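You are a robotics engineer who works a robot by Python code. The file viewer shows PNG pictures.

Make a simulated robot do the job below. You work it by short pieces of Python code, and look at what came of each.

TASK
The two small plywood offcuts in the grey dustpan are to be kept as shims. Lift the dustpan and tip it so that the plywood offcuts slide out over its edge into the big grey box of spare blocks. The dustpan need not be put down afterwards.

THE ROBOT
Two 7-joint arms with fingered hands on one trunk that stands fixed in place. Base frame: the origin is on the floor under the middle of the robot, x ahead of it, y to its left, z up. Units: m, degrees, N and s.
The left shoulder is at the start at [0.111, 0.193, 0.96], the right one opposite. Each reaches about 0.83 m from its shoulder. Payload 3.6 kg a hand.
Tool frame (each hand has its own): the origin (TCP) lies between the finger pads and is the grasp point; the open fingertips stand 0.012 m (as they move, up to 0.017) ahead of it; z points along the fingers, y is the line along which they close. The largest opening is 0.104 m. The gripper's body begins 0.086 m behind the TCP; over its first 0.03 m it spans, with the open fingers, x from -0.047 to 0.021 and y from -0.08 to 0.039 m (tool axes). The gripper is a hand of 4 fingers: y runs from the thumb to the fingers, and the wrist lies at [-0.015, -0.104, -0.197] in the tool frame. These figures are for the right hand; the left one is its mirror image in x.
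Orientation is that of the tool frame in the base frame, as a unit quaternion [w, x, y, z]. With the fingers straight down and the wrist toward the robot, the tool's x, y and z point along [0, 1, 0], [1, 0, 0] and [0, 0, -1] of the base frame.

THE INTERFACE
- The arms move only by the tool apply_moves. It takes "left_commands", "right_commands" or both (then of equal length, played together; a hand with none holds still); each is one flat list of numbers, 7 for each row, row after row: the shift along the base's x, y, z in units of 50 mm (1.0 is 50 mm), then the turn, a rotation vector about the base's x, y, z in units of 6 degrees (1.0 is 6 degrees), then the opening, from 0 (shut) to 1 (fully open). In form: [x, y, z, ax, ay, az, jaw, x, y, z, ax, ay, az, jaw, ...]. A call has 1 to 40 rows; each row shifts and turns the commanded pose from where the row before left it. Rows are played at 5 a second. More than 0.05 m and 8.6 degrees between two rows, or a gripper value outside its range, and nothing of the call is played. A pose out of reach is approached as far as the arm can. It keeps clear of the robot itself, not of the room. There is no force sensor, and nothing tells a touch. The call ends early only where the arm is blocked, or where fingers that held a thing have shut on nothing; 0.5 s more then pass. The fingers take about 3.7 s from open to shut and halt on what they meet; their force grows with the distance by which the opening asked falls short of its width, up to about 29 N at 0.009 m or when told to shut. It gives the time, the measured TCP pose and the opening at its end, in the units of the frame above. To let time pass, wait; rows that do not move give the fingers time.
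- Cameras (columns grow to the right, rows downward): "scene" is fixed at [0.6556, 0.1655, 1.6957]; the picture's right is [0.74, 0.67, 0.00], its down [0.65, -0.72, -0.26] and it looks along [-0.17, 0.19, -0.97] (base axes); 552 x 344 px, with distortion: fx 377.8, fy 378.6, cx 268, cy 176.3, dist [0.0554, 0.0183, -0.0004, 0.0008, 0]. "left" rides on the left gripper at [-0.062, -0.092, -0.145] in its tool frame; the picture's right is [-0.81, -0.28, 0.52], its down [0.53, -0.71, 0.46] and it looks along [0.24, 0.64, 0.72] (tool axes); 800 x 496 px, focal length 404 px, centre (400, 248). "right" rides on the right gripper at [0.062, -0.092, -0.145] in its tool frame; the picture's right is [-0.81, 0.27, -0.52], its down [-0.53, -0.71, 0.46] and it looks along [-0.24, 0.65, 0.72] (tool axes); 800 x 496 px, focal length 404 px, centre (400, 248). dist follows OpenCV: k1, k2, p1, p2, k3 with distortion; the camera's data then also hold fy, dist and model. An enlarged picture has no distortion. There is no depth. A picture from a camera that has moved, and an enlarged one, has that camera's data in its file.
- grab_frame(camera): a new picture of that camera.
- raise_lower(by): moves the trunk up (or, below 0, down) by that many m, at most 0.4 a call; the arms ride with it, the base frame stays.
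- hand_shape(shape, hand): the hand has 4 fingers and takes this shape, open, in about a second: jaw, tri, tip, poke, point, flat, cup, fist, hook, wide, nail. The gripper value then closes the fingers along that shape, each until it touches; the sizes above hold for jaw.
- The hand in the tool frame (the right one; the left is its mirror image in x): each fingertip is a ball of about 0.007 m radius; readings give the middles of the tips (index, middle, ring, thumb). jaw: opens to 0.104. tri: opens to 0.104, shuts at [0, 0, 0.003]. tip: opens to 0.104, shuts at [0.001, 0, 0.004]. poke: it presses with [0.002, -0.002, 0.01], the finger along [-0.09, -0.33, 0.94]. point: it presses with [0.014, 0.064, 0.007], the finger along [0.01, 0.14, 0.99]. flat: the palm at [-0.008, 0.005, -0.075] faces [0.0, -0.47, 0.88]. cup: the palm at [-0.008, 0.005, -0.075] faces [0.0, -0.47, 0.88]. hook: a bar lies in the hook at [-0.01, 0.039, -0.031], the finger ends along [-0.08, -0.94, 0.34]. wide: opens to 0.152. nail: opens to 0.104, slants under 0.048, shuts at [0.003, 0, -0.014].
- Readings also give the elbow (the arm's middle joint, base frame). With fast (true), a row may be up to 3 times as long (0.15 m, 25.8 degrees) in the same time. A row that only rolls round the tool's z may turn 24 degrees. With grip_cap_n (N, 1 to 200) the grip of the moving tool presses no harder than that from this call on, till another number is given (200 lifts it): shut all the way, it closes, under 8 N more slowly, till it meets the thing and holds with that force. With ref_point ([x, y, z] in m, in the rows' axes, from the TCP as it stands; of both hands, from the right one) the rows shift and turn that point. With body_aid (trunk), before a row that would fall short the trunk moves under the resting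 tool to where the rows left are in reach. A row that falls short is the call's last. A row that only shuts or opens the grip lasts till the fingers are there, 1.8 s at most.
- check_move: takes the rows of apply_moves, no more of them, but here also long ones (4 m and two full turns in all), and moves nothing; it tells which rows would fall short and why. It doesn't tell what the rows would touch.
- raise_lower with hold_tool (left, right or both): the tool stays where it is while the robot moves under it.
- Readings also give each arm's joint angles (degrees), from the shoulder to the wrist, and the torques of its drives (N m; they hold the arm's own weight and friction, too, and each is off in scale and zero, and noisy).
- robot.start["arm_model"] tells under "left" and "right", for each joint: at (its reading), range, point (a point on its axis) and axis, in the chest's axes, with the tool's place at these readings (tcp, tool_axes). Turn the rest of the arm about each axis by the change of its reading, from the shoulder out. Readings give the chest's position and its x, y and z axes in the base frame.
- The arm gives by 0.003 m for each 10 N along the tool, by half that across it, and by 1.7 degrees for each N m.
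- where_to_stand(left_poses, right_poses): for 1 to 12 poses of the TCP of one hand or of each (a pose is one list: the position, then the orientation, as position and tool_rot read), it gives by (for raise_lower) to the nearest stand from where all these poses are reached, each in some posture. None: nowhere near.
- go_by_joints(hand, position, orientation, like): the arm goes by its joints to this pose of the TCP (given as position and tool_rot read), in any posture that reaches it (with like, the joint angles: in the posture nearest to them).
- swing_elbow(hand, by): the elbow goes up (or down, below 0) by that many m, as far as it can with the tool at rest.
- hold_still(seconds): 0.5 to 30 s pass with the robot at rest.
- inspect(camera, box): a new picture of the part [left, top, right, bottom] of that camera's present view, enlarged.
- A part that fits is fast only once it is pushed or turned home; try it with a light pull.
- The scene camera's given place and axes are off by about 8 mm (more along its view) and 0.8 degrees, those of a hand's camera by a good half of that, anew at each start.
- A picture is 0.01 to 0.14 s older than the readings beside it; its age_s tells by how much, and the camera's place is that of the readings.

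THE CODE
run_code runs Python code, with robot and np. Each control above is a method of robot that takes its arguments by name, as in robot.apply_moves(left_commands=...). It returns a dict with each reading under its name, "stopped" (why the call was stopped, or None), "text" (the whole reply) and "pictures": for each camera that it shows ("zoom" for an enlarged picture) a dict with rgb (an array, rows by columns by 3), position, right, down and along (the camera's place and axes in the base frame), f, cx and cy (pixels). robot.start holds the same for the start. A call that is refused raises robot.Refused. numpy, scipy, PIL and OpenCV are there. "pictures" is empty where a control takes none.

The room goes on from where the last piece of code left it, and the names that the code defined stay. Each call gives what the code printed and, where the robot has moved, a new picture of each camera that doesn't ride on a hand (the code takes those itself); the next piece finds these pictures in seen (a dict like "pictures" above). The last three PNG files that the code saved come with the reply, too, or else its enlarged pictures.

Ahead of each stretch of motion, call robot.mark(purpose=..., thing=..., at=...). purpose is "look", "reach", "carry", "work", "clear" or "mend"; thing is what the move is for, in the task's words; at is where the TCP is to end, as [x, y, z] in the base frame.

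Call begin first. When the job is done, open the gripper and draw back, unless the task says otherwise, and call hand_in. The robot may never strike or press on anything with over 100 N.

Request:
begin()

```text
The code runs in /workdir/runs/start0.
clock: 0.0
left_position: [0.3587, 0.4255, 1.0526]
left_tool_rot: [-0.001, 0.707, 0.707, 0.0]
left_grip_width: 0.1037
left_shape: jaw
left_fingertips: [[-0.0056, 0.0572, 0.0028], [0.0116, 0.058, 0.004], [0.028, 0.0598, 0.0001], [0.0, -0.0583, 0.001]]
left_joint angles: [39.9, 92.3, 63.1, 106.3, 99.7, -114.3, 20.2]
left_joint torques: [4.36, 13.02, 3.45, -1.32, -0.23, 0.69, 0.06]
left_elbow: [0.1239, 0.5014, 0.9983]
right_position: [0.5608, 0.0317, 1.0134]
right_tool_rot: [0.0, 0.707, 0.707, 0.0]
right_grip_width: 0.1038
right_shape: jaw
right_fingertips: [[0.0056, 0.0582, 0.0031], [-0.0104, 0.0592, 0.0042], [-0.0282, 0.0592, 0.0001], [0.0002, -0.059, 0.0022]]
right_joint angles: [150.8, 12.9, -69.3, 87.3, -107.3, 105.5, -110.9]
right_joint torques: [15.63, 1.6, 6.06, -1.37, -0.38, -0.2, 0.01]
right_elbow: [0.3979, -0.2359, 1.0829]
trunk travel left (down, up): [-0.19, 0.346]
chest position: [0.0957, 0.0011, 0.9735]
chest axes: [[0.7656, 0.0003, -0.6433], [-0.0004, 1.0, 0.0], [0.6433, 0.0003, 0.7656]]
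at 0 s; pictures: scene
```

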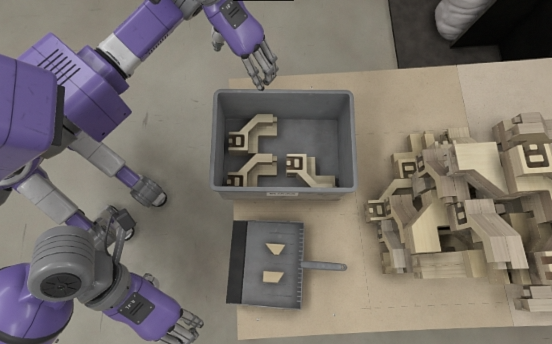

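```python
from PIL import Image
import json
print(robot.start.keys())
sp=robot.start['pictures']['scene']
print({k:v for k,v in sp.items() if k!='rgb'})
print(robot.start['arm_model'])
r=robot.inspect(camera='scene',box=[205,190,375,330])
z1=r['pictures']['zoom']; print({k:v for k,v in z1.items() if k!='rgb'}, z1['rgb'].shape)
Image.fromarray(z1['rgb']).save('z1.png')
L=robot.grab_frame(camera='left')['pictures']['left']
R=robot.grab_frame(camera='right')['pictures']['right']
for p in (L,R): print({k:v for k,v in p.items() if k!='rgb'})
Image.fromarray(L['rgb']).save('L0.png');Image.fromarray(R['rgb']).save('R0.png')
```

```text
dict_keys(['stopped', 'text', 'clock', 'left_position', 'left_tool_rot', 'left_grip_width', 'left_shape', 'left_fingertips', 'left_joint angles', 'left_joint torques', 'left_elbow', 'right_position', 'right_tool_rot', 'right_grip_width', 'right_shape', 'right_fingertips', 'right_joint angles', 'right_joint torques', 'right_elbow', 'trunk travel left (down, up)', 'chest position', 'chest axes', 'pictures', 'arm_model'])
{'position': array([0.6556, 0.1655, 1.6957]), 'right': array([0.741 , 0.6715, 0.    ]), 'down': array([ 0.6491, -0.7162, -0.2562]), 'along': array([-0.1721,  0.1899, -0.9666]), 'f': 377.8, 'cx': 268.0, 'cy': 176.3, 'fy': 378.6, 'dist': array([ 0.0554,  0.0183, -0.0004,  0.0008,  0.    ]), 'model': 'radial', 'age_s': 0.064}
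{'left': {'at': [39.95, 92.26, 63.11, 106.31, 99.71, -114.3, 20.18], 'range': [[-66.0, 170.0], [-23.0, 147.0], [-147.0, 147.0], [2.0, 144.0], [-164.0, 164.0], [-115.0, 115.0], [-172.0, 172.0]], 'point': [[0.02, 0.1246, 0.0], [0.02, 0.1926, 0.0], [0.0176, 0.2861, 0.0028], [0.0055, 0.5033, 0.0378], [-0.0163, 0.502, 0.132], [-0.0573, 0.4405, 0.3133], [-0.0037, 0.4405, 0.301]], 'axis': [[0.0, -1.0, 0.0], [0.7666, 0.0, 0.6421], [0.0253, -0.9992, -0.0302], [0.9739, 0.0178, 0.2263], [0.2094, 0.3144, -0.9259], [-0.0778, -0.9385, -0.3363], [-0.9745, 0.0005, 0.2243]], 'slides': [False, False, False, False, False, False, False], 'tcp': [0.1495, 0.4254, 0.2295], 'tool_axes': [[0.0005, 1.0, 0.0], [0.7656, -0.0004, 0.6433], [0.6433, -0.0003, -0.7656]]}, 'right': {'at': [150.81, 12.87, -69.27, 87.26, -107.29, 105.53, -110.92], 'range': [[-66.0, 170.0], [-23.0, 147.0], [-147.0, 147.0], [2.0, 144.0], [-164.0, 164.0], [-115.0, 115.0], [-172.0, 172.0]], 'point': [[0.02, -0.1246, 0.0], [0.02, -0.1926, 0.0], [0.0645, -0.2135, 0.0797], [0.1623, -0.2355, 0.2759], [0.1595, -0.1603, 0.3365], [0.1234, 0.016, 0.4139], [0.177, 0.016, 0.4016]], 'axis': [[0.0, -1.0, 0.0], [0.873, 0.0, -0.4878], [0.4755, -0.2227, 0.851], [-0.8549, -0.345, 0.3874], [-0.1844, 0.9001, 0.3948], [-0.2089, 0.3566, -0.9106], [0.9747, 0.0002, -0.2235]], 'slides': [False, False, False, False, False, False, False], 'tcp': [0.3303, 0.031, 0.3302], 'tool_axes': [[-0.0003, 1.0, -0.0005], [0.7651, 0.0006, 0.6439], [0.6439, -0.0002, -0.7651]]}}
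{'position': array([0.6556, 0.1655, 1.6957]), 'right': array([0.741 , 0.6715, 0.    ]), 'down': array([ 0.6491, -0.7162, -0.2562]), 'along': array([-0.1721,  0.1899, -0.9666]), 'f': 946.2, 'cx': 221.4, 'cy': -34.1, 'age_s': 0.064} (347, 552, 3)
{'position': array([0.2656, 0.3641, 1.1975]), 'right': array([-0.2755, -0.8102, -0.5175]), 'down': array([-0.7141,  0.5328, -0.4541]), 'along': array([ 0.6436,  0.2444, -0.7253]), 'f': 403.8, 'cx': 400.0, 'cy': 248.0, 'age_s': 0.05}
{'position': array([0.4683, 0.094 , 1.1579]), 'right': array([ 0.2766, -0.8088,  0.5189]), 'down': array([-0.7124, -0.5351, -0.4543]), 'along': array([ 0.645 , -0.244 , -0.7242]), 'f': 403.8, 'cx': 400.0, 'cy': 248.0, 'age_s': 0.044}
at 0 s; pictures: z1.png, L0.png, R0.png
```

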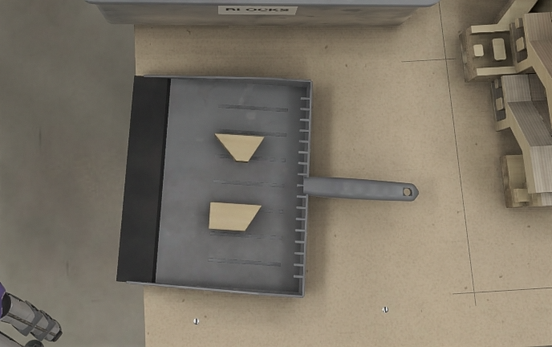

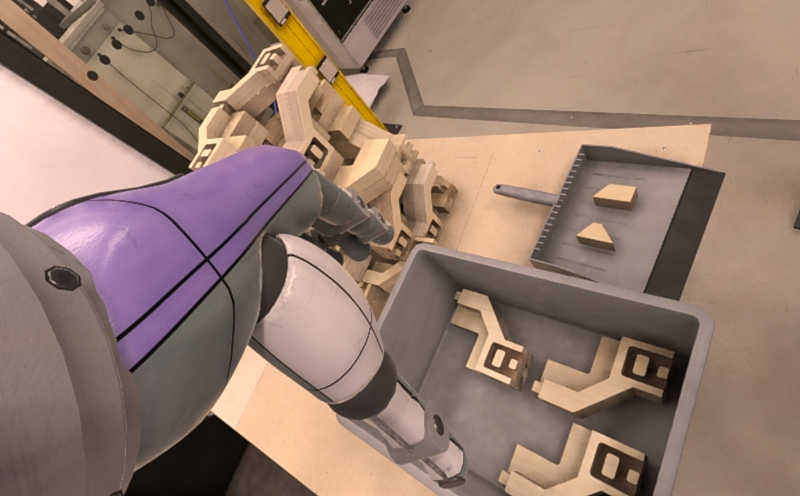

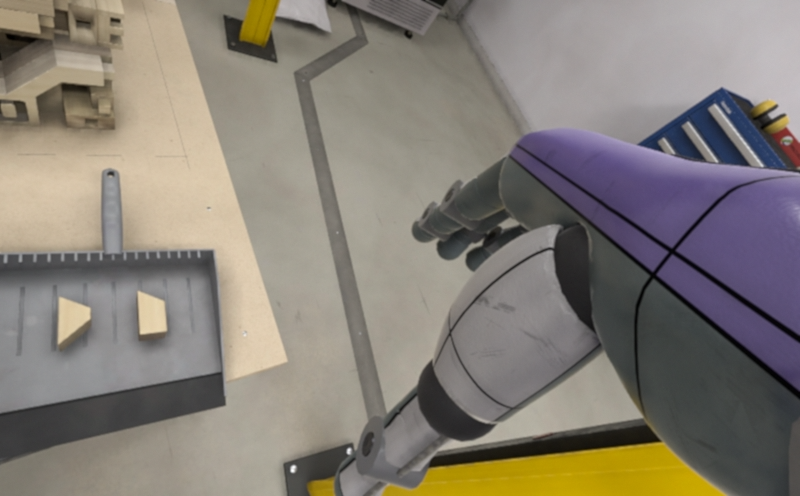

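```python
import cv2
def zoom(cam,box,name,scale=1):
    p=robot.inspect(camera=cam,box=box)['pictures']['zoom']
    im=Image.fromarray(p['rgb'])
    if scale!=1:
        im=im.resize((im.width*scale,im.height*scale),Image.BICUBIC)
        p=dict(p); p['f']*=scale; p['cx']=(p['cx']+.5)*scale-.5; p['cy']=(p['cy']+.5)*scale-.5; p['rgb']=np.array(im)
    im.save(name); print(name,p['rgb'].shape,p['f'],p['cx'],p['cy'])
    return p
zS=zoom('scene',[215,205,365,320],'zS.png',2)
zL=zoom('left',[480,120,740,310],'zL.png')
zR=zoom('right',[0,150,300,470],'zR.png')
```

```text
zS.png (694, 1104, 3) 2303.0 419.5 -173.7
zL.png (496, 800, 3) 1054.1 -148.2 334.1
zR.png (496, 800, 3) 625.9 620.0 151.9
at 0 s; pictures: zS.png, zL.png, zR.png
```

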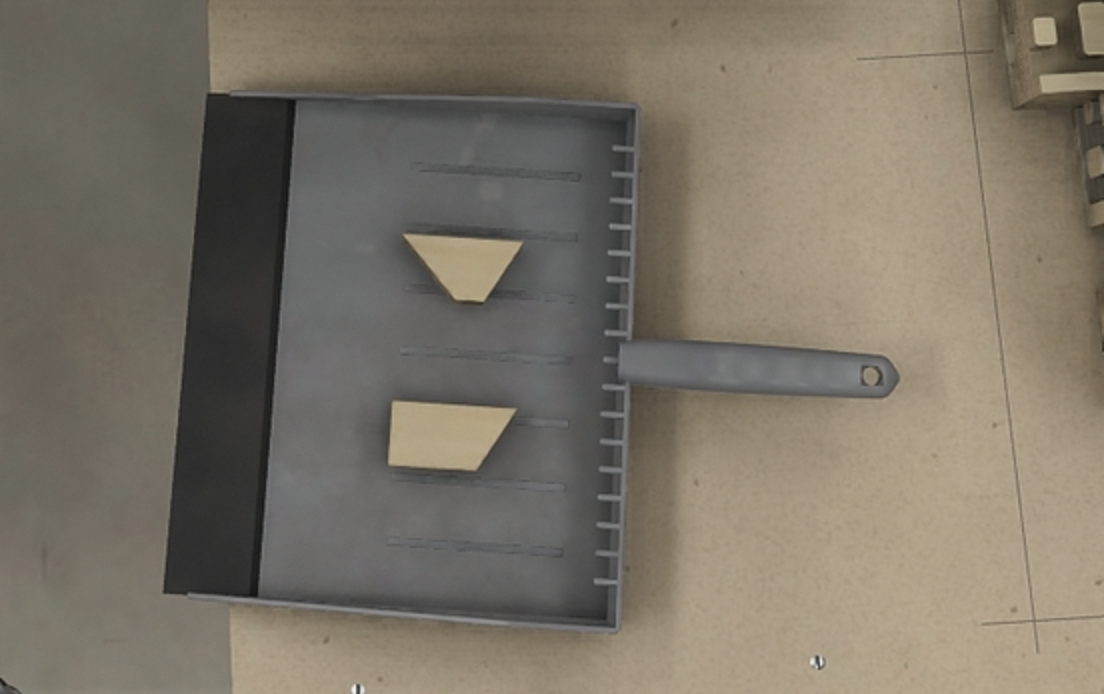

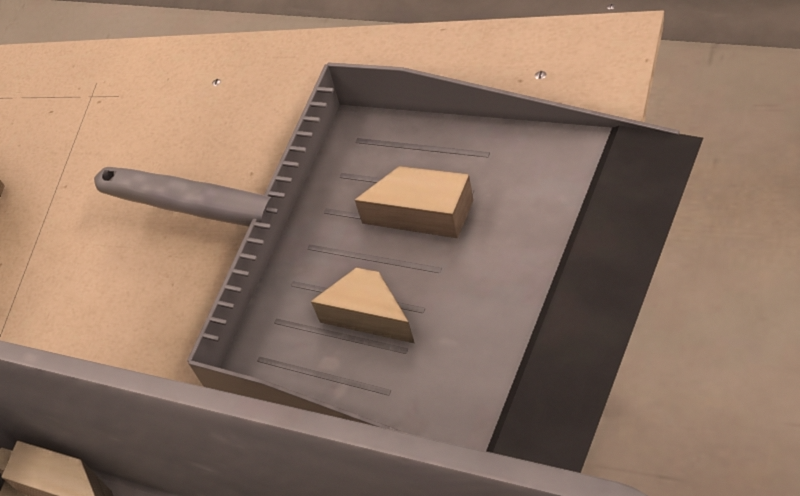

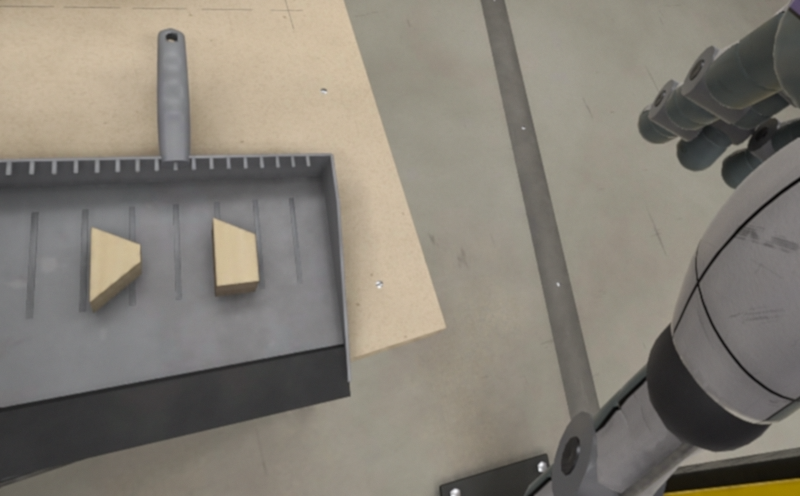

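```python
np.set_printoptions(precision=4,suppress=True,linewidth=160)
def ray(p,uv):
    if 'dist' in p:
        K=np.array([[p['f'],0,p['cx']],[0,p['fy'],p['cy']],[0,0,1.]])
        x,y=cv2.undistortPoints(np.array([[uv]],float),K,np.array(p['dist']))[0,0]
    else:
        x,y=(uv[0]-p['cx'])/p['f'],(uv[1]-p['cy'])/p['f']
    d=p['along']+x*p['right']+y*p['down']
    return np.array(p['position']),d/np.linalg.norm(d)
def tri(*obs):
    A=np.zeros((3,3));b=np.zeros(3);rs=[ray(p,uv) for p,uv in obs]
    for o,d in rs:
        M=np.eye(3)-np.outer(d,d);A+=M;b+=M@o
    X=np.linalg.solve(A,b)
    return X,np.array([np.linalg.norm(np.cross(X-o,d)) for o,d in rs])
def onz(p,uv,z):
    o,d=ray(p,uv);return o+d*(z-o[2])/d[2]
def proj(p,X):
    v=np.atleast_2d(X)-p['position'];c=np.stack([v@p['right'],v@p['down'],v@p['along']],1)
    if 'dist' in p:
        K=np.array([[p['f'],0,p['cx']],[0,p['fy'],p['cy']],[0,0,1.]])
        return cv2.projectPoints(c,np.zeros(3),np.zeros(3),K,np.array(p['dist']))[0][:,0]
    return np.stack([p['cx']+p['f']*c[:,0]/c[:,2],p['cy']+p['f']*c[:,1]/c[:,2]],1)
pts={
'hole':[(zS,(871,376)),(zL,(108,174)),(zR,(172,37))],
'screw1':[(zS,(818,662)),(zL,(217,82)),(zR,(324,91))],
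'screw2':[(zS,(358,689)),(zL,(541,75)),(zR,(379,285))],
'cross':[(zS,(1034,621)),(zL,(92,96)),(zR,(288,10))],
'backR_top':[(zS,(619,631)),(zL,(328,64)),(zR,(332,154))],
'backL_top':[(zS,(638,105)),(zL,(189,362))],
'lipR':[(zS,(164,593)),(zL,(703,138)),(zR,(350,396))],
'rubR':[(zS,(259,597)),(zL,(611,127)),(zR,(344,345))],
'A1':[(zS,(516,408)),(zL,(356,200)),(zR,(214,218))],
'A2':[(zS,(393,401)),(zL,(454,213)),(zR,(217,285))],
'A3':[(zS,(389,465)),(zL,(470,174)),(zR,(258,281))],
'A4':[(zS,(476,470)),(zL,(399,167)),(zR,(254,234))],
'B1':[(zS,(523,241)),(zL,(312,301)),(zR,(92,227))],
'B2':[(zS,(402,234)),(zL,(408,321)),(zR,(90,303))],
'hroot_top':[(zS,(620,361)),(zL,(266,200)),(zR,(176,161))],
'tablecorner':[(zL,(663,11)),(zR,(445,327))],
}
P={}
for k,v in pts.items():
    X,e=tri(*v);P[k]=X;print(k,X,e, tri(*v[-2:])[0] if len(v)==3 else '')
zB=zoom('scene',[195,70,385,215],'zB.png',2)
zLB=zoom('left',[320,220,740,496],'zLB.png')
zLH=zoom('left',[485,160,585,222],'zLH.png')
```

```text
hole [0.7928 0.3338 0.5929] [0.0066 0.0049 0.0028] [0.7931 0.3374 0.5925]
screw1 [0.8675 0.2223 0.5279] [0.0059 0.0048 0.0023] [0.8687 0.2253 0.5267]
screw2 [0.7132 0.0646 0.5229] [0.0055 0.0068 0.0039] [0.7124 0.0679 0.5251]
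cross [0.9311 0.306  0.5313] [0.0059 0.004  0.0026] [0.9312 0.3091 0.5313]
backR_top [0.7827 0.169  0.5732] [0.0059 0.0048 0.0025] [0.7831 0.172  0.5731]
backL_top [0.6311 0.3581 0.5791] [0.0058 0.0058] 
lipR [0.6136 0.0343 0.5215] [0.0061 0.0075 0.0051] [0.6115 0.0391 0.5278]
rubR [0.649  0.0637 0.5262] [0.0055 0.008  0.0053] [0.6474 0.0675 0.5304]
A1 [0.6811 0.2129 0.5615] [0.0066 0.0056 0.0032] [0.6807 0.2163 0.5624]
A2 [0.6349 0.1761 0.5613] [0.0068 0.0057 0.0042] [0.6332 0.1798 0.565 ]
A3 [0.6534 0.1528 0.5599] [0.0066 0.0061 0.0046] [0.6512 0.1566 0.5644]
A4 [0.686  0.1793 0.5602] [0.007  0.006  0.0038] [0.6849 0.183  0.5625]
B1 [0.6305 0.2742 0.5655] [0.007  0.0057 0.0039] [0.6294 0.2777 0.5674]
B2 [0.5845 0.2377 0.5645] [0.0074 0.0069 0.0051] [0.5828 0.2414 0.5681]
hroot_top [0.7013 0.2604 0.5854] [0.0061 0.0056 0.0046] [0.6989 0.2633 0.589 ]
tablecorner [ 0.7073 -0.0102  0.5226] [0.0048 0.0048] 
zB.png (694, 1104, 3) 1817.4 447.9 508.1
zLB.png (496, 800, 3) 725.7 166.4 50.3
zLH.png (496, 800, 3) 3230.3 -680.0 704.0
at 0 s; pictures: zB.png, zLB.png, zLH.png
```

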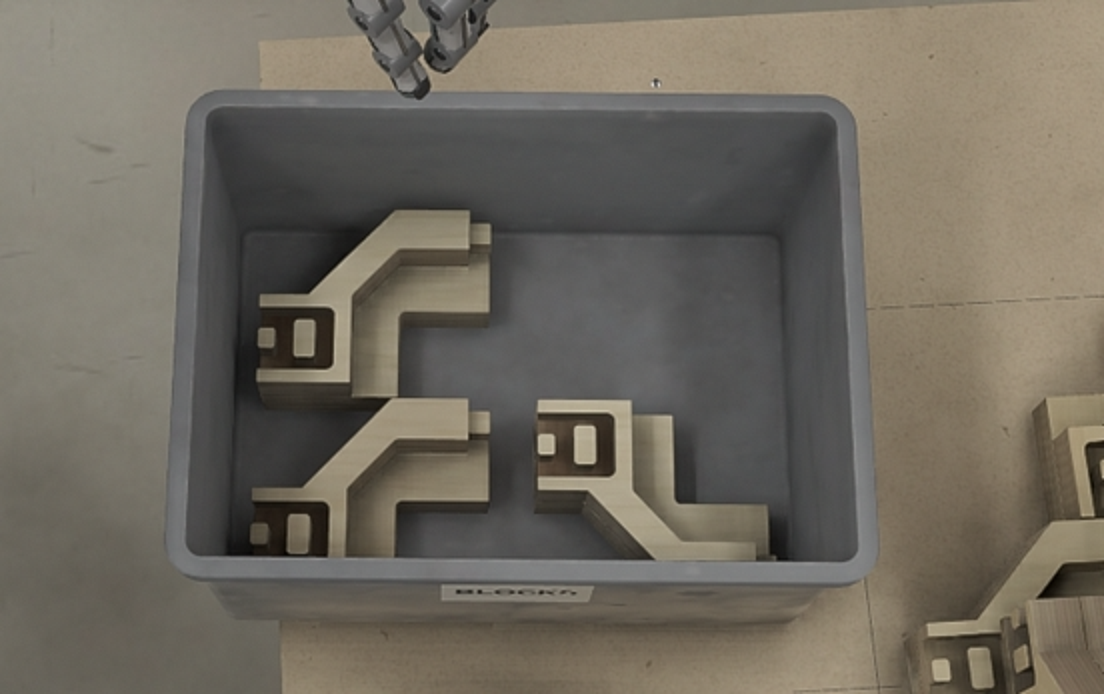

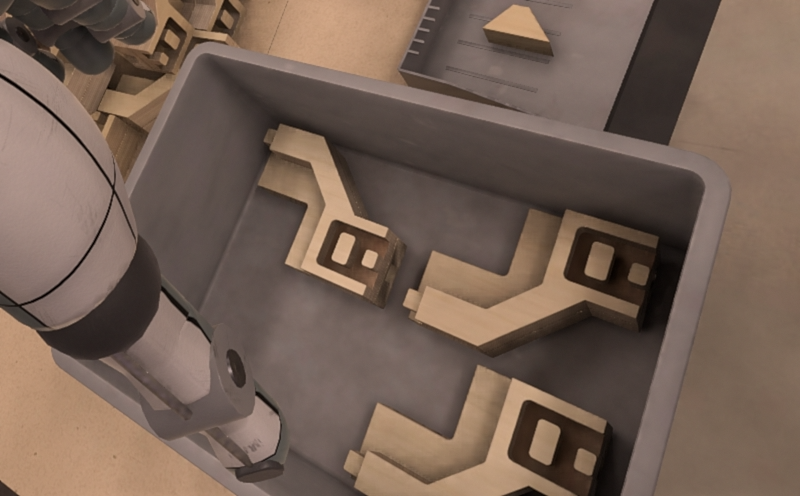

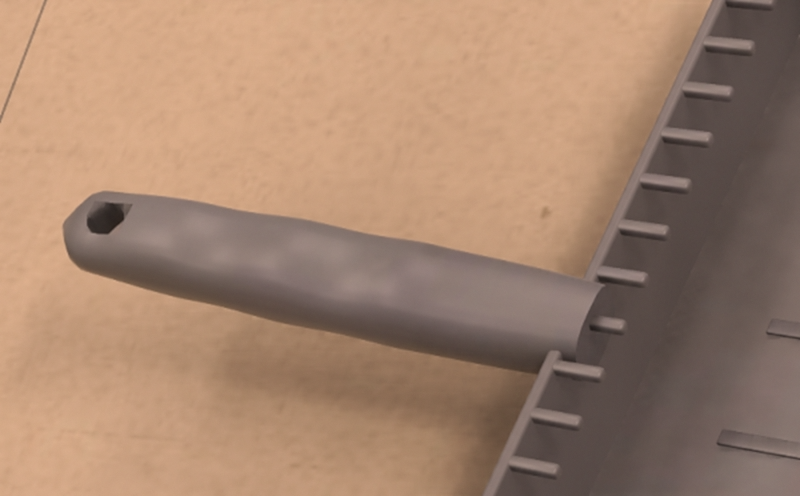

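```python
from scipy.spatial.transform import Rotation as Rot
from scipy.optimize import least_squares
def camR(p): return np.stack([p['right'],p['down'],p['along']],1)
def corr(p,c):
    q=dict(p);R0=camR(p);R1=R0@Rot.from_rotvec(c[3:]).as_matrix()
    q['position']=p['position']+R0@c[:3];q['right'],q['down'],q['along']=R1.T
    return q
for p in (zS,zB,sp): p['cam']='scene'
for p in (zL,zLB,zLH,L): p['cam']='left'
for p in (zR,R): p['cam']='right'
pts.update({
'blk1_pad':[(zB,(585,445)),(zLB,(343,248))],
'blk1_pad2':[(zB,(546,444)),(zLB,(370,258))],
'blk2_pad':[(zB,(298,533)),(zLB,(599,261))],
'blk2_pad2':[(zB,(259,533)),(zLB,(638,273))],
'blk3_pad':[(zB,(304,338)),(zLB,(544,441))],
'blk3_pad2':[(zB,(266,338)),(zLB,(585,461))],
'blk2_c':[(zB,(468,399)),(zLB,(415,315))],
'blk3_c':[(zB,(490,312)),(zLB,(377,403))],
})
flat=['screw1','screw2','cross','tablecorner']
def BA(pts,flat,fixed={},verbose=True):
    keys=list(pts);cams=['scene','left','right']
    X0=np.concatenate([tri(*pts[k])[0] for k in keys])
    sig={'scene':np.array([.006,.006,.01]+[np.radians(.6)]*3),'left':np.array([.003,.003,.005]+[np.radians(.35)]*3)};sig['right']=sig['left']
    def res(x):
        C={c:x[6*i:6*i+6] for i,c in enumerate(cams)};X=x[18:].reshape(-1,3);r=[]
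        for c in cams:r+=list(C[c]/sig[c])
        for k,Xk in zip(keys,X):
            for p,uv in pts[k]:
                r+=list((proj(corr(p,C[p['cam']]),Xk)[0]-uv)/max(1.2,p['f']/1000))
        for k,(Xk,obs,s) in fixed.items():
            for p,uv in obs:
                r+=list((proj(corr(p,C[p['cam']]),Xk)[0]-uv)/s)
        z=np.array([X[keys.index(k),2] for k in flat]);r+=list((z-z.mean())/.001)
        return np.array(r)
    s=least_squares(res,np.r_[np.zeros(18),X0],loss='soft_l1',f_scale=2,x_scale=.01)
    C={c:s.x[6*i:6*i+6] for i,c in enumerate(cams)};X=dict(zip(keys,s.x[18:].reshape(-1,3)))
    if verbose:
        print('rms',np.sqrt(np.mean(s.fun**2)),np.abs(s.fun).max())
        for c in cams:print(c,C[c][:3],np.degrees(C[c][3:]))
        for k in keys:print(k,X[k])
    return C,X
C,P=BA(pts,flat)
cz=lambda p:corr(p,C[p['cam']])
# box rim: inner edge lines in both views for several heights
for z in (0.66,0.68,0.70,0.72,0.74):
    a=onz(cz(zB),(205,556),z);b=onz(cz(zB),(840,561),z)
    d=(b-a)/np.linalg.norm(b-a);n=np.array([-d[1],d[0],0])
    print(z,np.degrees(np.arctan2(d[1],d[0])),[round(float((onz(cz(zLB),uv,z)-a)@n),4) for uv in [(215,55),(450,111),(685,168)]])
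```

```text
rms 0.3829721598156961 1.7083903794315651
scene [ 0.0006 -0.0021  0.0015] [0.2395 0.218  0.4353]
left [ 0.0006 -0.0005 -0.0085] [ 0.0424  0.1691 -0.1372]
right [-0.0011 -0.0008  0.0066] [0.0748 0.0017 0.0858]
hole [0.7913 0.3326 0.5969]
screw1 [0.8625 0.2214 0.5372]
screw2 [0.7077 0.067  0.5373]
cross [0.9276 0.3044 0.5374]
backR_top [0.7778 0.1688 0.5832]
backL_top [0.6284 0.3585 0.5837]
lipR [0.6095 0.0376 0.5368]
rubR [0.6448 0.0665 0.5407]
A1 [0.6786 0.2125 0.5691]
A2 [0.6323 0.1761 0.5704]
A3 [0.6501 0.1532 0.5705]
A4 [0.6828 0.1793 0.5695]
B1 [0.6296 0.2737 0.5699]
B2 [0.5835 0.2376 0.5703]
hroot_top [0.6992 0.2596 0.5922]
tablecorner [ 0.7013 -0.0092  0.5373]
blk1_pad [0.4965 0.4779 0.5995]
blk1_pad2 [0.4779 0.4612 0.601 ]
blk2_pad [0.4009 0.3154 0.6005]
blk2_pad2 [0.3831 0.2993 0.6015]
blk3_pad [0.3163 0.4121 0.6015]
blk3_pad2 [0.298  0.3959 0.6009]
blk2_c [0.4221 0.4497 0.604 ]
blk3_c [0.3854 0.5141 0.5688]
0.66 41.26614516242909 [-0.0325, -0.0333, -0.0332]
0.68 41.266145162429105 [-0.0207, -0.0215, -0.0214]
0.7 41.26614516242911 [-0.009, -0.0097, -0.0096]
0.72 41.266145162429105 [0.0028, 0.0021, 0.0022]
0.74 41.266145162429105 [0.0146, 0.0139, 0.014]
at 0 s; pictures: none, as the robot has not moved
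```

```python
def Rq(q): return Rot.from_quat([q[1],q[2],q[3],q[0]]).as_matrix()
def qR(M):
    q=Rot.from_matrix(M).as_quat();return [float(q[3]),float(q[0]),float(q[1]),float(q[2])]
S=robot.start
zr=0.716
box_in=np.array([onz(cz(zB),uv,zr) for uv in [(184,556),(860,561),(838,112),(208,106)]])
box_out=np.array([onz(cz(zB),uv,zr) for uv in [(164,575),(880,580),(855,94),(188,89)]])
print(box_in,box_out,[np.linalg.norm(box_in[i]-box_in[i-1]) for i in range(4)],box_in.mean(0))
print('lipL',onz(cz(zS),(207,94),0.537))
zh1=zoom('scene',[190,0,310,100],'zh1.png',2);zh1['cam']='scene'
zh2=zoom('scene',[110,265,230,344],'zh2.png',2);zh2['cam']='scene'
def drawtips(p,st,h,im=None):
    im=p['rgb'].copy() if im is None else im
    T=np.array(st[h+'_fingertips'])@Rq(st[h+'_tool_rot']).T+st[h+'_position']
    for pp,col in ((p,(255,0,0)),(cz(p),(0,255,0))):
        for t,uv in zip(T,proj(pp,T)):
            rr=pp['f']*.007/((t-pp['position'])@pp['along'])
            cv2.circle(im,(int(round(uv[0])),int(round(uv[1]))),int(round(rr)),col,1)
    return im
Image.fromarray(drawtips(zh1,S,'left')).save('a.png')
Image.fromarray(drawtips(zh2,S,'right')).save('b.png')
Image.fromarray(np.vstack([drawtips(L,S,'left'),drawtips(R,S,'right')])).save('c.png')
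```

```text
[[0.3893 0.248  0.716 ]
 [0.6706 0.4951 0.716 ]
 [0.4909 0.7013 0.716 ]
 [0.2096 0.4555 0.716 ]] [[0.3886 0.2329 0.716 ]
 [0.6855 0.4939 0.716 ]
 [0.4911 0.7173 0.716 ]
 [0.193  0.4556 0.716 ]] [np.float64(0.27445958892443334), np.float64(0.3743094902205808), np.float64(0.273558519990149), np.float64(0.3735576024320182)] [0.4401 0.475  0.716 ]
lipL [0.4613 0.2262 0.537 ]
zh1.png (694, 1104, 3) 2677.6 679.1 1230.5
zh2.png (694, 1104, 3) 3356.2 1412.9 -776.5
at 0 s; pictures: a.png, b.png, c.png
```

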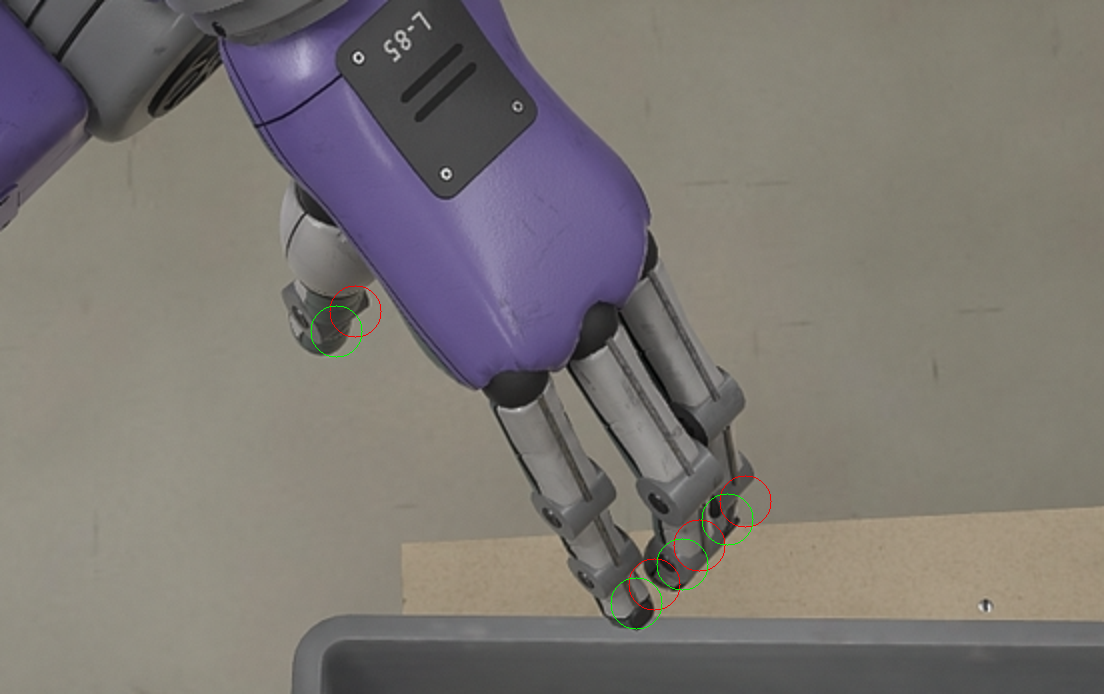

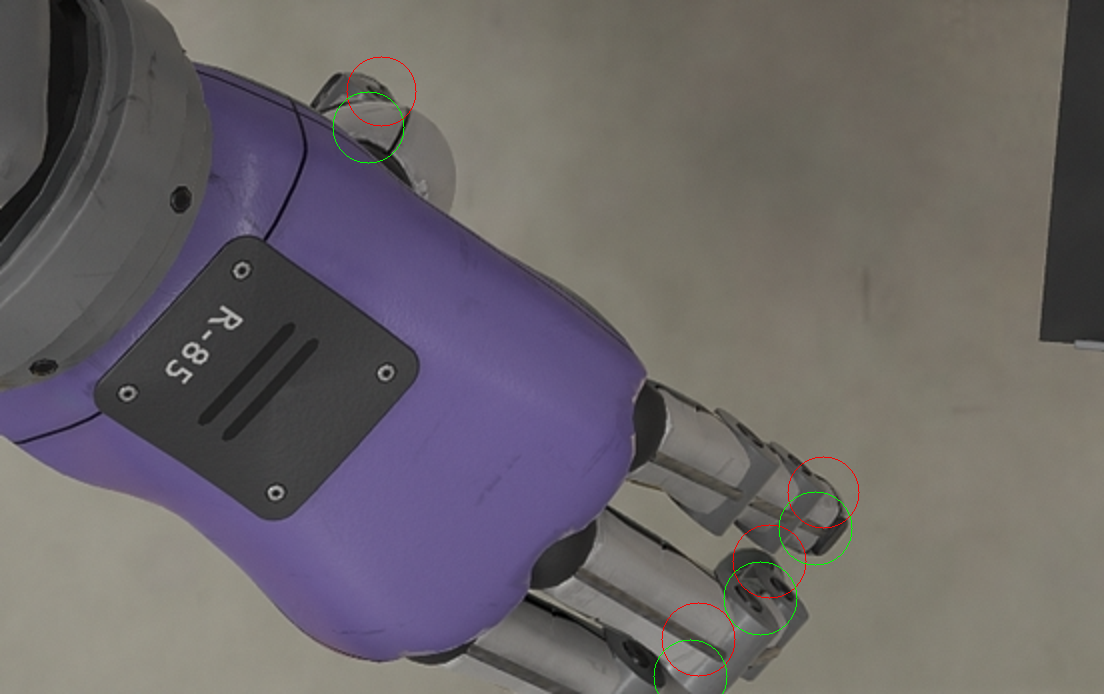

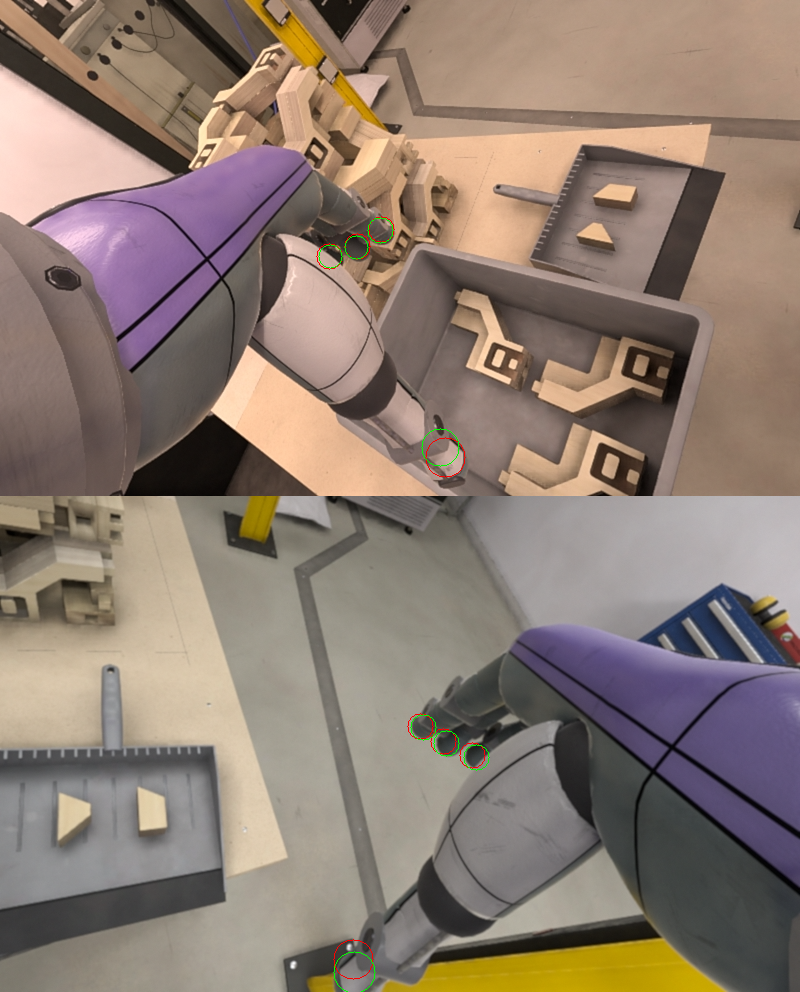

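```python
AM=robot.start['arm_model']
def fk(h,q,cp,ca):
    m=AM[h];Rm=np.eye(3);t=np.zeros(3);ps=[];ax=[]
    for i in range(7):
        p=Rm@np.array(m['point'][i])+t;a=Rm@np.array(m['axis'][i]);a/=np.linalg.norm(a)
        ps.append(p);ax.append(a)
        Ri=Rot.from_rotvec(a*np.radians(q[i]-m['at'][i])).as_matrix()
        Rm=Ri@Rm;t=Ri@(t-p)+p
    tcp=Rm@np.array(m['tcp'])+t;Rt=Rm@np.array(m['tool_axes']).T
    Cc=np.array(ca).T;cp=np.array(cp)
    return Cc@tcp+cp,Cc@Rt,np.array(ps)@Cc.T+cp,np.array(ax)@Cc.T
o=fk('left',S['left_joint angles'],S['chest position'],S['chest axes']);print(o[0],o[1],o[2],sep='\n')
bw=P['backL_top']-P['backR_top'];v=np.array([bw[0],bw[1],0]);print('pan width',np.linalg.norm(v));v/=np.linalg.norm(v)
u=np.array([v[1],-v[0],0]);Z=np.array([0,0,1.])
root=(P['backL_top']+P['backR_top'])/2
print(u,v,root,np.degrees(np.arctan2(u[1],u[0])))
PF=np.stack([u,v,Z],1)
for k in P: print(k,(P[k]-root)@PF)
print('box',(box_out-root)@PF)
def Rgrasp(tilt):
    return Rot.from_rotvec(u*np.radians(tilt)).as_matrix()@np.stack([u,-v,-Z],1)
hb=np.array([0.01,0.012,-0.055])
for tilt in (0,15,30):
    Rg=Rgrasp(tilt);g=root+0.065*u+0.003*Z-Rg@hb
    print(tilt,g,Rg[:,2],g+Rg@[0.015,-.104,-.197],robot.where_to_stand(left_poses=[list(g)+qR(Rg)])['text'])
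    d=np.r_[(g-S['left_position'])/.05,np.degrees(Rot.from_matrix(Rg@Rq(S['left_tool_rot']).T).as_rotvec())/6,1]
    print(robot.check_move(left_commands=list(d))['text'])
```

```text
[0.3577 0.4266 1.053 ]
[[-0.0005  1.     -0.001 ]
 [ 1.      0.0005  0.0001]
 [ 0.0001 -0.001  -1.    ]]
[[0.111  0.1257 0.9606]
 [0.1109 0.1937 0.9606]
 [0.1109 0.2872 0.9644]
 [0.1241 0.5044 0.9991]
 [0.1681 0.5031 1.0852]
 [0.2535 0.4415 1.2503]
 [0.2866 0.4416 1.2063]]
pan width 0.24146995344549788
[0.7855 0.6189 0.    ] [-0.6189  0.7855  0.    ] [0.7031 0.2637 0.5834] 38.232324145300844
hole [ 0.112  -0.0004  0.0135]
screw1 [ 0.099  -0.1318 -0.0463]
screw2 [-0.1181 -0.1573 -0.0461]
cross [ 0.2015 -0.1069 -0.0461]
backR_top [-0.     -0.1207 -0.0003]
backL_top [-0.      0.1207  0.0003]
lipR [-0.2134 -0.1196 -0.0466]
rubR [-0.1678 -0.1188 -0.0427]
A1 [-0.0509 -0.025  -0.0143]
A2 [-0.1098 -0.0249 -0.013 ]
A3 [-0.11   -0.0539 -0.013 ]
A4 [-0.0682 -0.0536 -0.014 ]
B1 [-0.0516  0.0533 -0.0135]
B2 [-0.1101  0.0536 -0.0132]
hroot_top [-0.0056 -0.0008  0.0087]
tablecorner [-0.1703 -0.2132 -0.0462]
blk1_pad [-0.0297  0.2961  0.0161]
blk1_pad2 [-0.0547  0.2945  0.0176]
blk2_pad [-0.2054  0.2277  0.017 ]
blk2_pad2 [-0.2293  0.226   0.0181]
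blk3_pad [-0.212  0.356  0.018]
blk3_pad2 [-0.2364  0.3546  0.0175]
blk2_c [-0.1056  0.32    0.0206]
blk3_c [-0.0946  0.3934 -0.0146]
box [[-0.2661  0.1705  0.1326]
 [ 0.1287  0.1918  0.1326]
 [ 0.1142  0.4876  0.1326]
 [-0.2819  0.4665  0.1326]]
0 [0.7389 0.3071 0.5314] [ 0.  0. -1.] [0.6863 0.3981 0.7284] by: None
left hand would fall short: row 1 (row 1: joint 1, 2 at its end (1 is at the shoulder); short by 0.063 m and 5.0 degrees; the last pose is in reach with the trunk moved by -0.1 m; with body_aid the robot looks for a place from which the rows are in reach)
left fingertips at the last pose, as now bent (base frame): [[0.769, 0.258, 0.528], [0.783, 0.267, 0.527], [0.797, 0.277, 0.531], [0.702, 0.353, 0.529]]
15 [0.7303 0.318  0.5364] [-0.1602  0.2033 -0.9659] [0.7115 0.3661 0.7536] by: None
left hand would fall short: row 1 (row 1: joint 1, 2 at its end (1 is at the shoulder); short by 0.075 m and 6.0 degrees; the last pose is in reach with the trunk moved by -0.1 m; with body_aid the robot looks for a place from which the rows are in reach)
left fingertips at the last pose, as now bent (base frame): [[0.759, 0.271, 0.518], [0.773, 0.281, 0.517], [0.788, 0.29, 0.521], [0.694, 0.363, 0.549]]
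30 [0.7229 0.3275 0.5448] [-0.3094  0.3928 -0.866 ] [0.7399 0.3301 0.7674] by: None
left hand would fall short: row 1 (row 1: joint 2 at its end (1 is at the shoulder); short by 0.096 m and 9.0 degrees; the last pose is in reach with the trunk moved by -0.15 m; with body_aid the robot looks for a place from which the rows are in reach)
left fingertips at the last pose, as now bent (base frame): [[0.748, 0.285, 0.513], [0.761, 0.296, 0.512], [0.776, 0.304, 0.515], [0.69, 0.368, 0.572]]
at 0 s; pictures: scene
```

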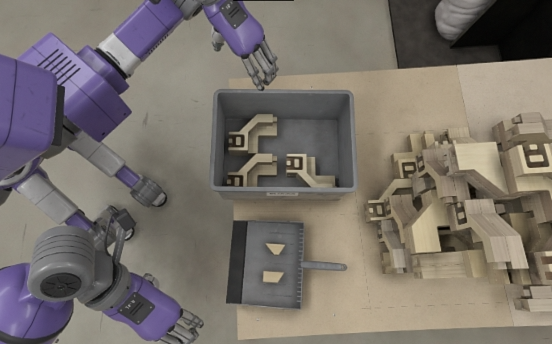

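```python
def Rgrasp(tilt,pitch=0):
    # pitch>0: fingers lean toward +u (wrist toward the robot)
    return Rot.from_rotvec(-v*np.radians(pitch)).as_matrix()@Rot.from_rotvec(u*np.radians(tilt)).as_matrix()@np.stack([u,-v,-Z],1)
import time
for name,hb_,s in (('hook',hb,0.055),('hook',hb,0.04),('jaw',np.array([0.005,0,0]),0.035)):
  for pitch in (0,15,30):
    for tilt in (-10,0,15):
        Rg=Rgrasp(tilt,pitch);g=root+s*u+0.003*Z-Rg@hb_
        w=robot.where_to_stand(left_poses=[list(g)+qR(Rg)])
        d=np.r_[(g-S['left_position'])/.05,np.degrees(Rot.from_matrix(Rg@Rq(S['left_tool_rot']).T).as_rotvec())/6,1]
        print(name,s,pitch,tilt,g+Rg@[0.015,-.104,-.197],w['text'],'|',robot.check_move(left_commands=list(d))['text'].split('\n')[0][:190])
print(w)
```

```text
hook 0.055 0 -10 [0.6643 0.4099 0.7061] by: None | left hand would fall short: row 1 (row 1: joint 1, 2, 5 at its end (1 is at the shoulder); short by 0.058 m and 5.0 degrees; the last pose is in reach with the trunk moved by -0.15 m; with b
hook 0.055 0 0 [0.6785 0.3919 0.7284] by: None | left hand would fall short: row 1 (row 1: joint 1, 2 at its end (1 is at the shoulder); short by 0.054 m and 5.0 degrees; the last pose is in reach with the trunk moved by -0.1 m; with body_
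hook 0.055 0 15 [0.7037 0.3599 0.7536] by: None | left hand would fall short: row 1 (row 1: joint 2 at its end (1 is at the shoulder); short by 0.068 m and 6.0 degrees; the last pose is in reach with the trunk moved by -0.1 m; with body_aid
hook 0.055 15 -10 [0.6398 0.3906 0.7034] by: -0.1 | left hand would fall short: row 1 (row 1: the arm is stretched; short by 0.018 m and 1.0 degrees; the last pose is in reach with the trunk moved by -0.1 m; with body_aid the robot looks for 
hook 0.055 15 0 [0.6495 0.3691 0.7249] by: -0.1 | left hand would fall short: row 1 (row 1: joint 1, 2 at its end (1 is at the shoulder); short by 0.025 m and 2.0 degrees; the last pose is in reach with the trunk moved by -0.1 m; with body_
hook 0.055 15 15 [0.6695 0.3331 0.7492] by: -0.1 | left hand would fall short: row 1 (row 1: the arm is stretched; short by 0.011 m and 1.0 degrees; the last pose is in reach with the trunk moved by -0.1 m; with body_aid the robot looks for 
hook 0.055 30 -10 [0.6168 0.3724 0.6926] by: -0.1 | every row is in reach
hook 0.055 30 0 [0.6222 0.3476 0.7119] by: -0.1 | every row is in reach
hook 0.055 30 15 [0.6375 0.3078 0.7337] by: -0.1 | every row is in reach
hook 0.04 0 -10 [0.6525 0.4006 0.7061] by: -0.1 | left hand would fall short: row 1 (row 1: joint 1, 5 at its end (1 is at the shoulder); short by 0.047 m and 4.0 degrees; the last pose is in reach with the trunk moved by -0.15 m; with body
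hook 0.04 0 0 [0.6667 0.3826 0.7284] by: -0.1 | left hand would fall short: row 1 (row 1: joint 1, 2 at its end (1 is at the shoulder); short by 0.041 m and 3.0 degrees; the last pose is in reach with the trunk moved by -0.15 m; with body
hook 0.04 0 15 [0.6919 0.3507 0.7536] by: None | left hand would fall short: row 1 (row 1: the arm is stretched; short by 0.037 m and 3.0 degrees; the last pose is in reach with the trunk moved by -0.15 m; with body_aid the robot looks for
hook 0.04 15 -10 [0.6281 0.3813 0.7034] by: -0.1 | every row is in reach
hook 0.04 15 0 [0.6377 0.3598 0.7249] by: -0.1 | every row is in reach
hook 0.04 15 15 [0.6578 0.3238 0.7492] by: -0.1 | every row is in reach
hook 0.04 30 -10 [0.605  0.3632 0.6926] by: -0.1 | every row is in reach
hook 0.04 30 0 [0.6104 0.3383 0.7119] by: -0.1 | every row is in reach
hook 0.04 30 15 [0.6257 0.2985 0.7337] by: -0.1 | every row is in reach
jaw 0.035 0 -10 [0.6539 0.3988 0.7624] by: -0.1 | left hand would fall short: row 1 (row 1: joint 1, 2 at its end (1 is at the shoulder); short by 0.017 m and 1.0 degrees; the last pose is in reach with the trunk moved by -0.1 m; with body_
jaw 0.035 0 0 [0.6741 0.3732 0.7834] by: -0.1 | left hand would fall short: row 1 (row 1: joint 1, 2 at its end (1 is at the shoulder); short by 0.025 m and 2.0 degrees; the last pose is in reach with the trunk moved by -0.15 m; with body
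jaw 0.035 0 15 [0.7079 0.3304 0.8037] by: None | left hand would fall short: row 1 (row 1: the arm is stretched; short by 0.033 m and 3.0 degrees; the last pose is in reach with the trunk moved by -0.1 m; with body_aid the robot looks for 
jaw 0.035 15 -10 [0.6179 0.3704 0.759 ] by: -0.1 | every row is in reach
jaw 0.035 15 0 [0.6338 0.3414 0.7793] by: -0.1 | every row is in reach
jaw 0.035 15 15 [0.6634 0.2954 0.7988] by: -0.1 | every row is in reach
jaw 0.035 30 -10 [0.5838 0.3436 0.7438] by: -0.1 | every row is in reach
jaw 0.035 30 0 [0.5957 0.3114 0.7621] by: -0.1 | every row is in reach
jaw 0.035 30 15 [0.6215 0.2623 0.7796] by: -0.1 | every row is in reach
{'stopped': None, 'text': 'by: -0.1', 'by': -0.1, 'pictures': {}}
at 0 s; pictures: scene
```

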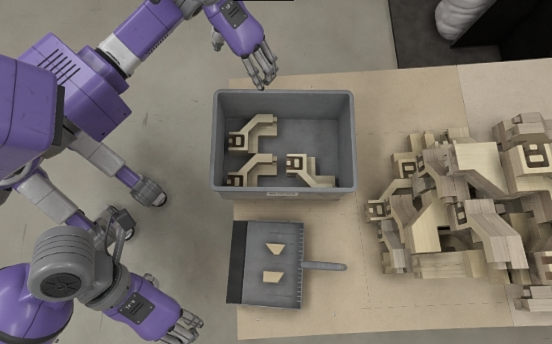

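```python
import re
Rg=Rgrasp(8,0)
for zz in (0.745,0.9):
  for x in np.arange(0.66,0.82,0.015):
    g=np.array([x,0.37,zz])-Rg@[0.015,-.104,-.197]
    d=np.r_[(g-S['left_position'])/.05,np.degrees(Rot.from_matrix(Rg@Rq(S['left_tool_rot']).T).as_rotvec())/6,1]
    t=robot.check_move(left_commands=list(d))['text'].split('\n')[0]
    print(zz,round(x,3),robot.where_to_stand(left_poses=[list(g)+qR(Rg)])['text'],re.findall(r'short by [\d.]+|trunk moved by [-\d.]+|every row|lean[^;]*',t))
za=zoom('scene',[0,0,280,175],'za.png',2)
zp=zoom('scene',[290,150,470,310],'zp.png',2)
```

```text
0.745 0.66 by: -0.1 ['short by 0.025', 'trunk moved by -0.1']
0.745 0.675 by: -0.1 ['short by 0.042', 'trunk moved by -0.15']
0.745 0.69 by: None ['short by 0.059', 'trunk moved by -0.1']
0.745 0.705 by: None ['short by 0.071', 'trunk moved by -0.1']
0.745 0.72 by: None ['short by 0.088', 'trunk moved by -0.15']
0.745 0.735 by: None ['short by 0.105']
0.745 0.75 by: None ['short by 0.12']
0.745 0.765 by: None ['short by 0.135']
0.745 0.78 by: None ['short by 0.151']
0.745 0.795 by: None ['short by 0.164']
0.745 0.81 by: None ['short by 0.18']
0.9 0.66 by: -0.1 ['every row']
0.9 0.675 by: -0.1 ['every row']
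0.9 0.69 by: None ['short by 0.018', 'trunk moved by -0.05']
0.9 0.705 by: None ['short by 0.035', 'trunk moved by -0.05']
0.9 0.72 by: None ['short by 0.052', 'trunk moved by -0.15']
0.9 0.735 by: None ['short by 0.067']
0.9 0.75 by: None ['short by 0.082']
0.9 0.765 by: None ['short by 0.098']
0.9 0.78 by: None ['short by 0.116']
0.9 0.795 by: None ['short by 0.129']
0.9 0.81 by: None ['short by 0.149']
za.png (694, 1104, 3) 1519.2 1051.9 698.3
zp.png (694, 1104, 3) 1650.0 71.5 114.7
at 0 s; pictures: scene, za.png, zp.png
```

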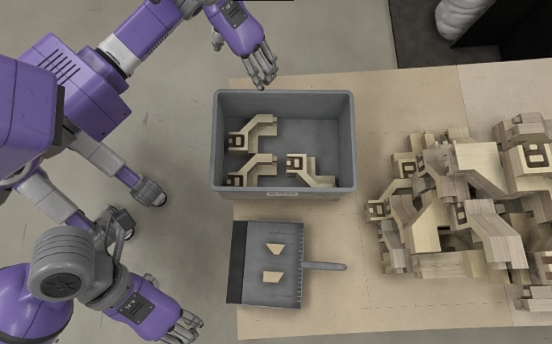

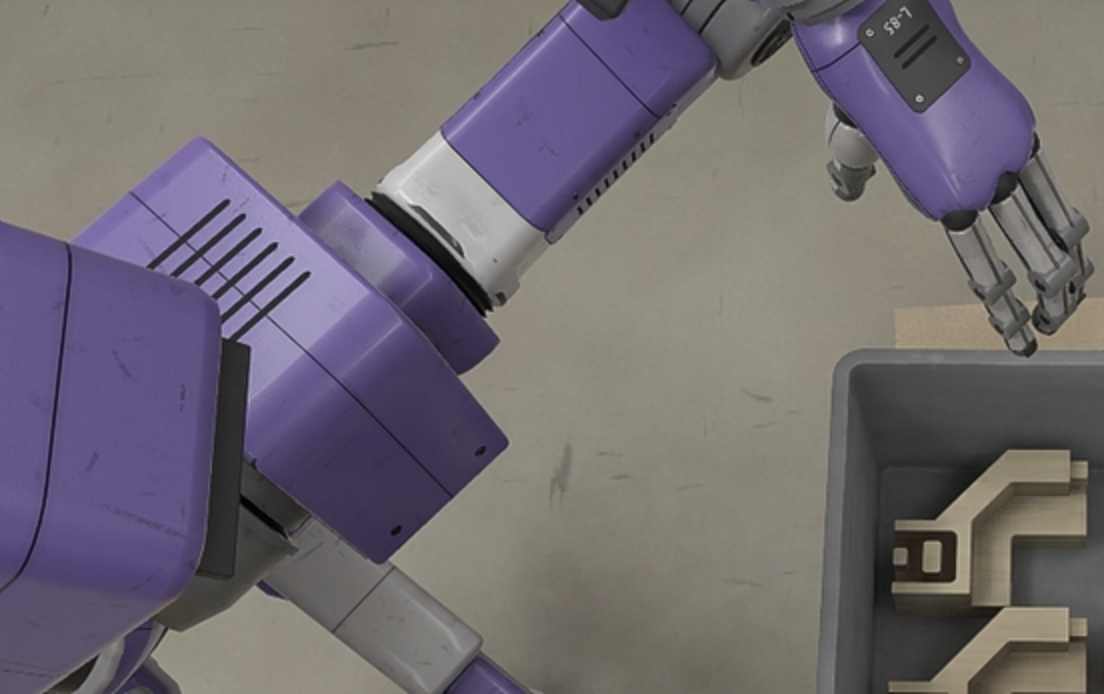

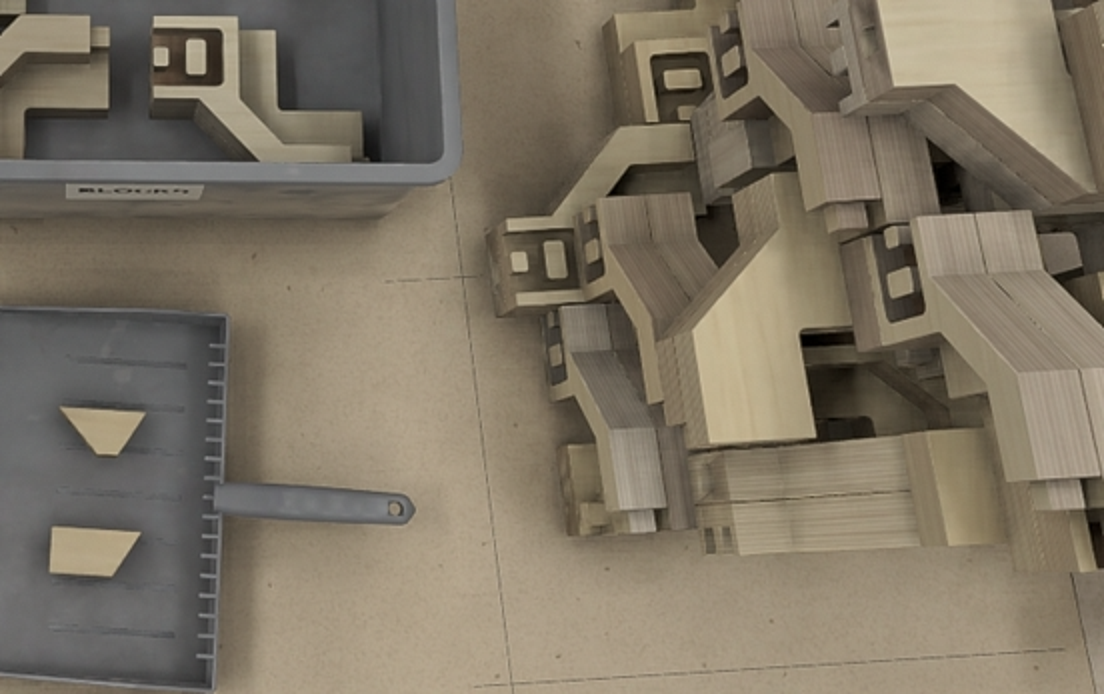

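```python
Rg=Rgrasp(8,0);g=root+0.055*u+0.003*Z-Rg@np.array([0.01,0.01,-0.047])
robot.mark(purpose='reach',thing='grey dustpan',at=[float(x) for x in g])
r=robot.raise_lower(by=-0.1);print(r['stopped'])
r=robot.hand_shape(shape='hook',hand='left');print(r['text']);st=r
L1=robot.grab_frame(camera='left')['pictures']['left'];L1['cam']='left'
Image.fromarray(drawtips(L1,st,'left')).save('L1.png')
c=proj(sp,np.array(st['left_position'])+[0,0,.05])[0];print(c)
zh=zoom('scene',[int(c[0]-55),int(max(0,c[1]-45)),int(c[0]+55),int(c[1]+45)],'zh.png',2);zh['cam']='scene'
st1=st
```

```text
None
clock: 3.3
left_position: [0.3585, 0.4259, 0.9526]
left_tool_rot: [0.001, 0.707, 0.707, 0.001]
left_grip_width: 0.0402
left_shape: hook
left_fingertips: [[-0.0072, 0.0339, -0.0163], [0.0097, 0.0389, -0.0099], [0.029, 0.0335, -0.0137], [-0.0498, 0.0489, -0.0416]]
left_joint angles: [96.0, 94.8, 15.8, 106.9, 104.1, -116.1, 20.3]
left_joint torques: [3.27, 7.9, 3.2, -1.45, -0.26, 0.69, 0.08]
left_elbow: [0.1342, 0.5035, 0.8947]
right_position: [0.5612, 0.032, 0.9131]
right_tool_rot: [-0.002, 0.706, 0.708, -0.002]
right_grip_width: 0.1038
right_shape: jaw
right_fingertips: [[0.0056, 0.0582, 0.0031], [-0.0104, 0.0592, 0.0042], [-0.0282, 0.0592, 0.0001], [0.0002, -0.059, 0.0022]]
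right_joint angles: [159.6, 13.9, -69.4, 91.8, -102.4, 107.4, -106.4]
right_joint torques: [14.99, 2.32, 5.59, -1.68, -0.44, -0.18, -0.02]
right_elbow: [0.4247, -0.2421, 0.9849]
trunk travel left (down, up): [-0.09, 0.446]
chest position: [0.1282, -0.0, 0.8636]
chest axes: [[0.6993, 0.0, -0.7149], [0.0, 1.0, 0.0], [0.7149, 0.0, 0.6993]]
[245.7211  76.7312]
zh.png (694, 1104, 3) 2951.8 731.5 1123.1
at 3 s; pictures: scene, L1.png, zh.png
```

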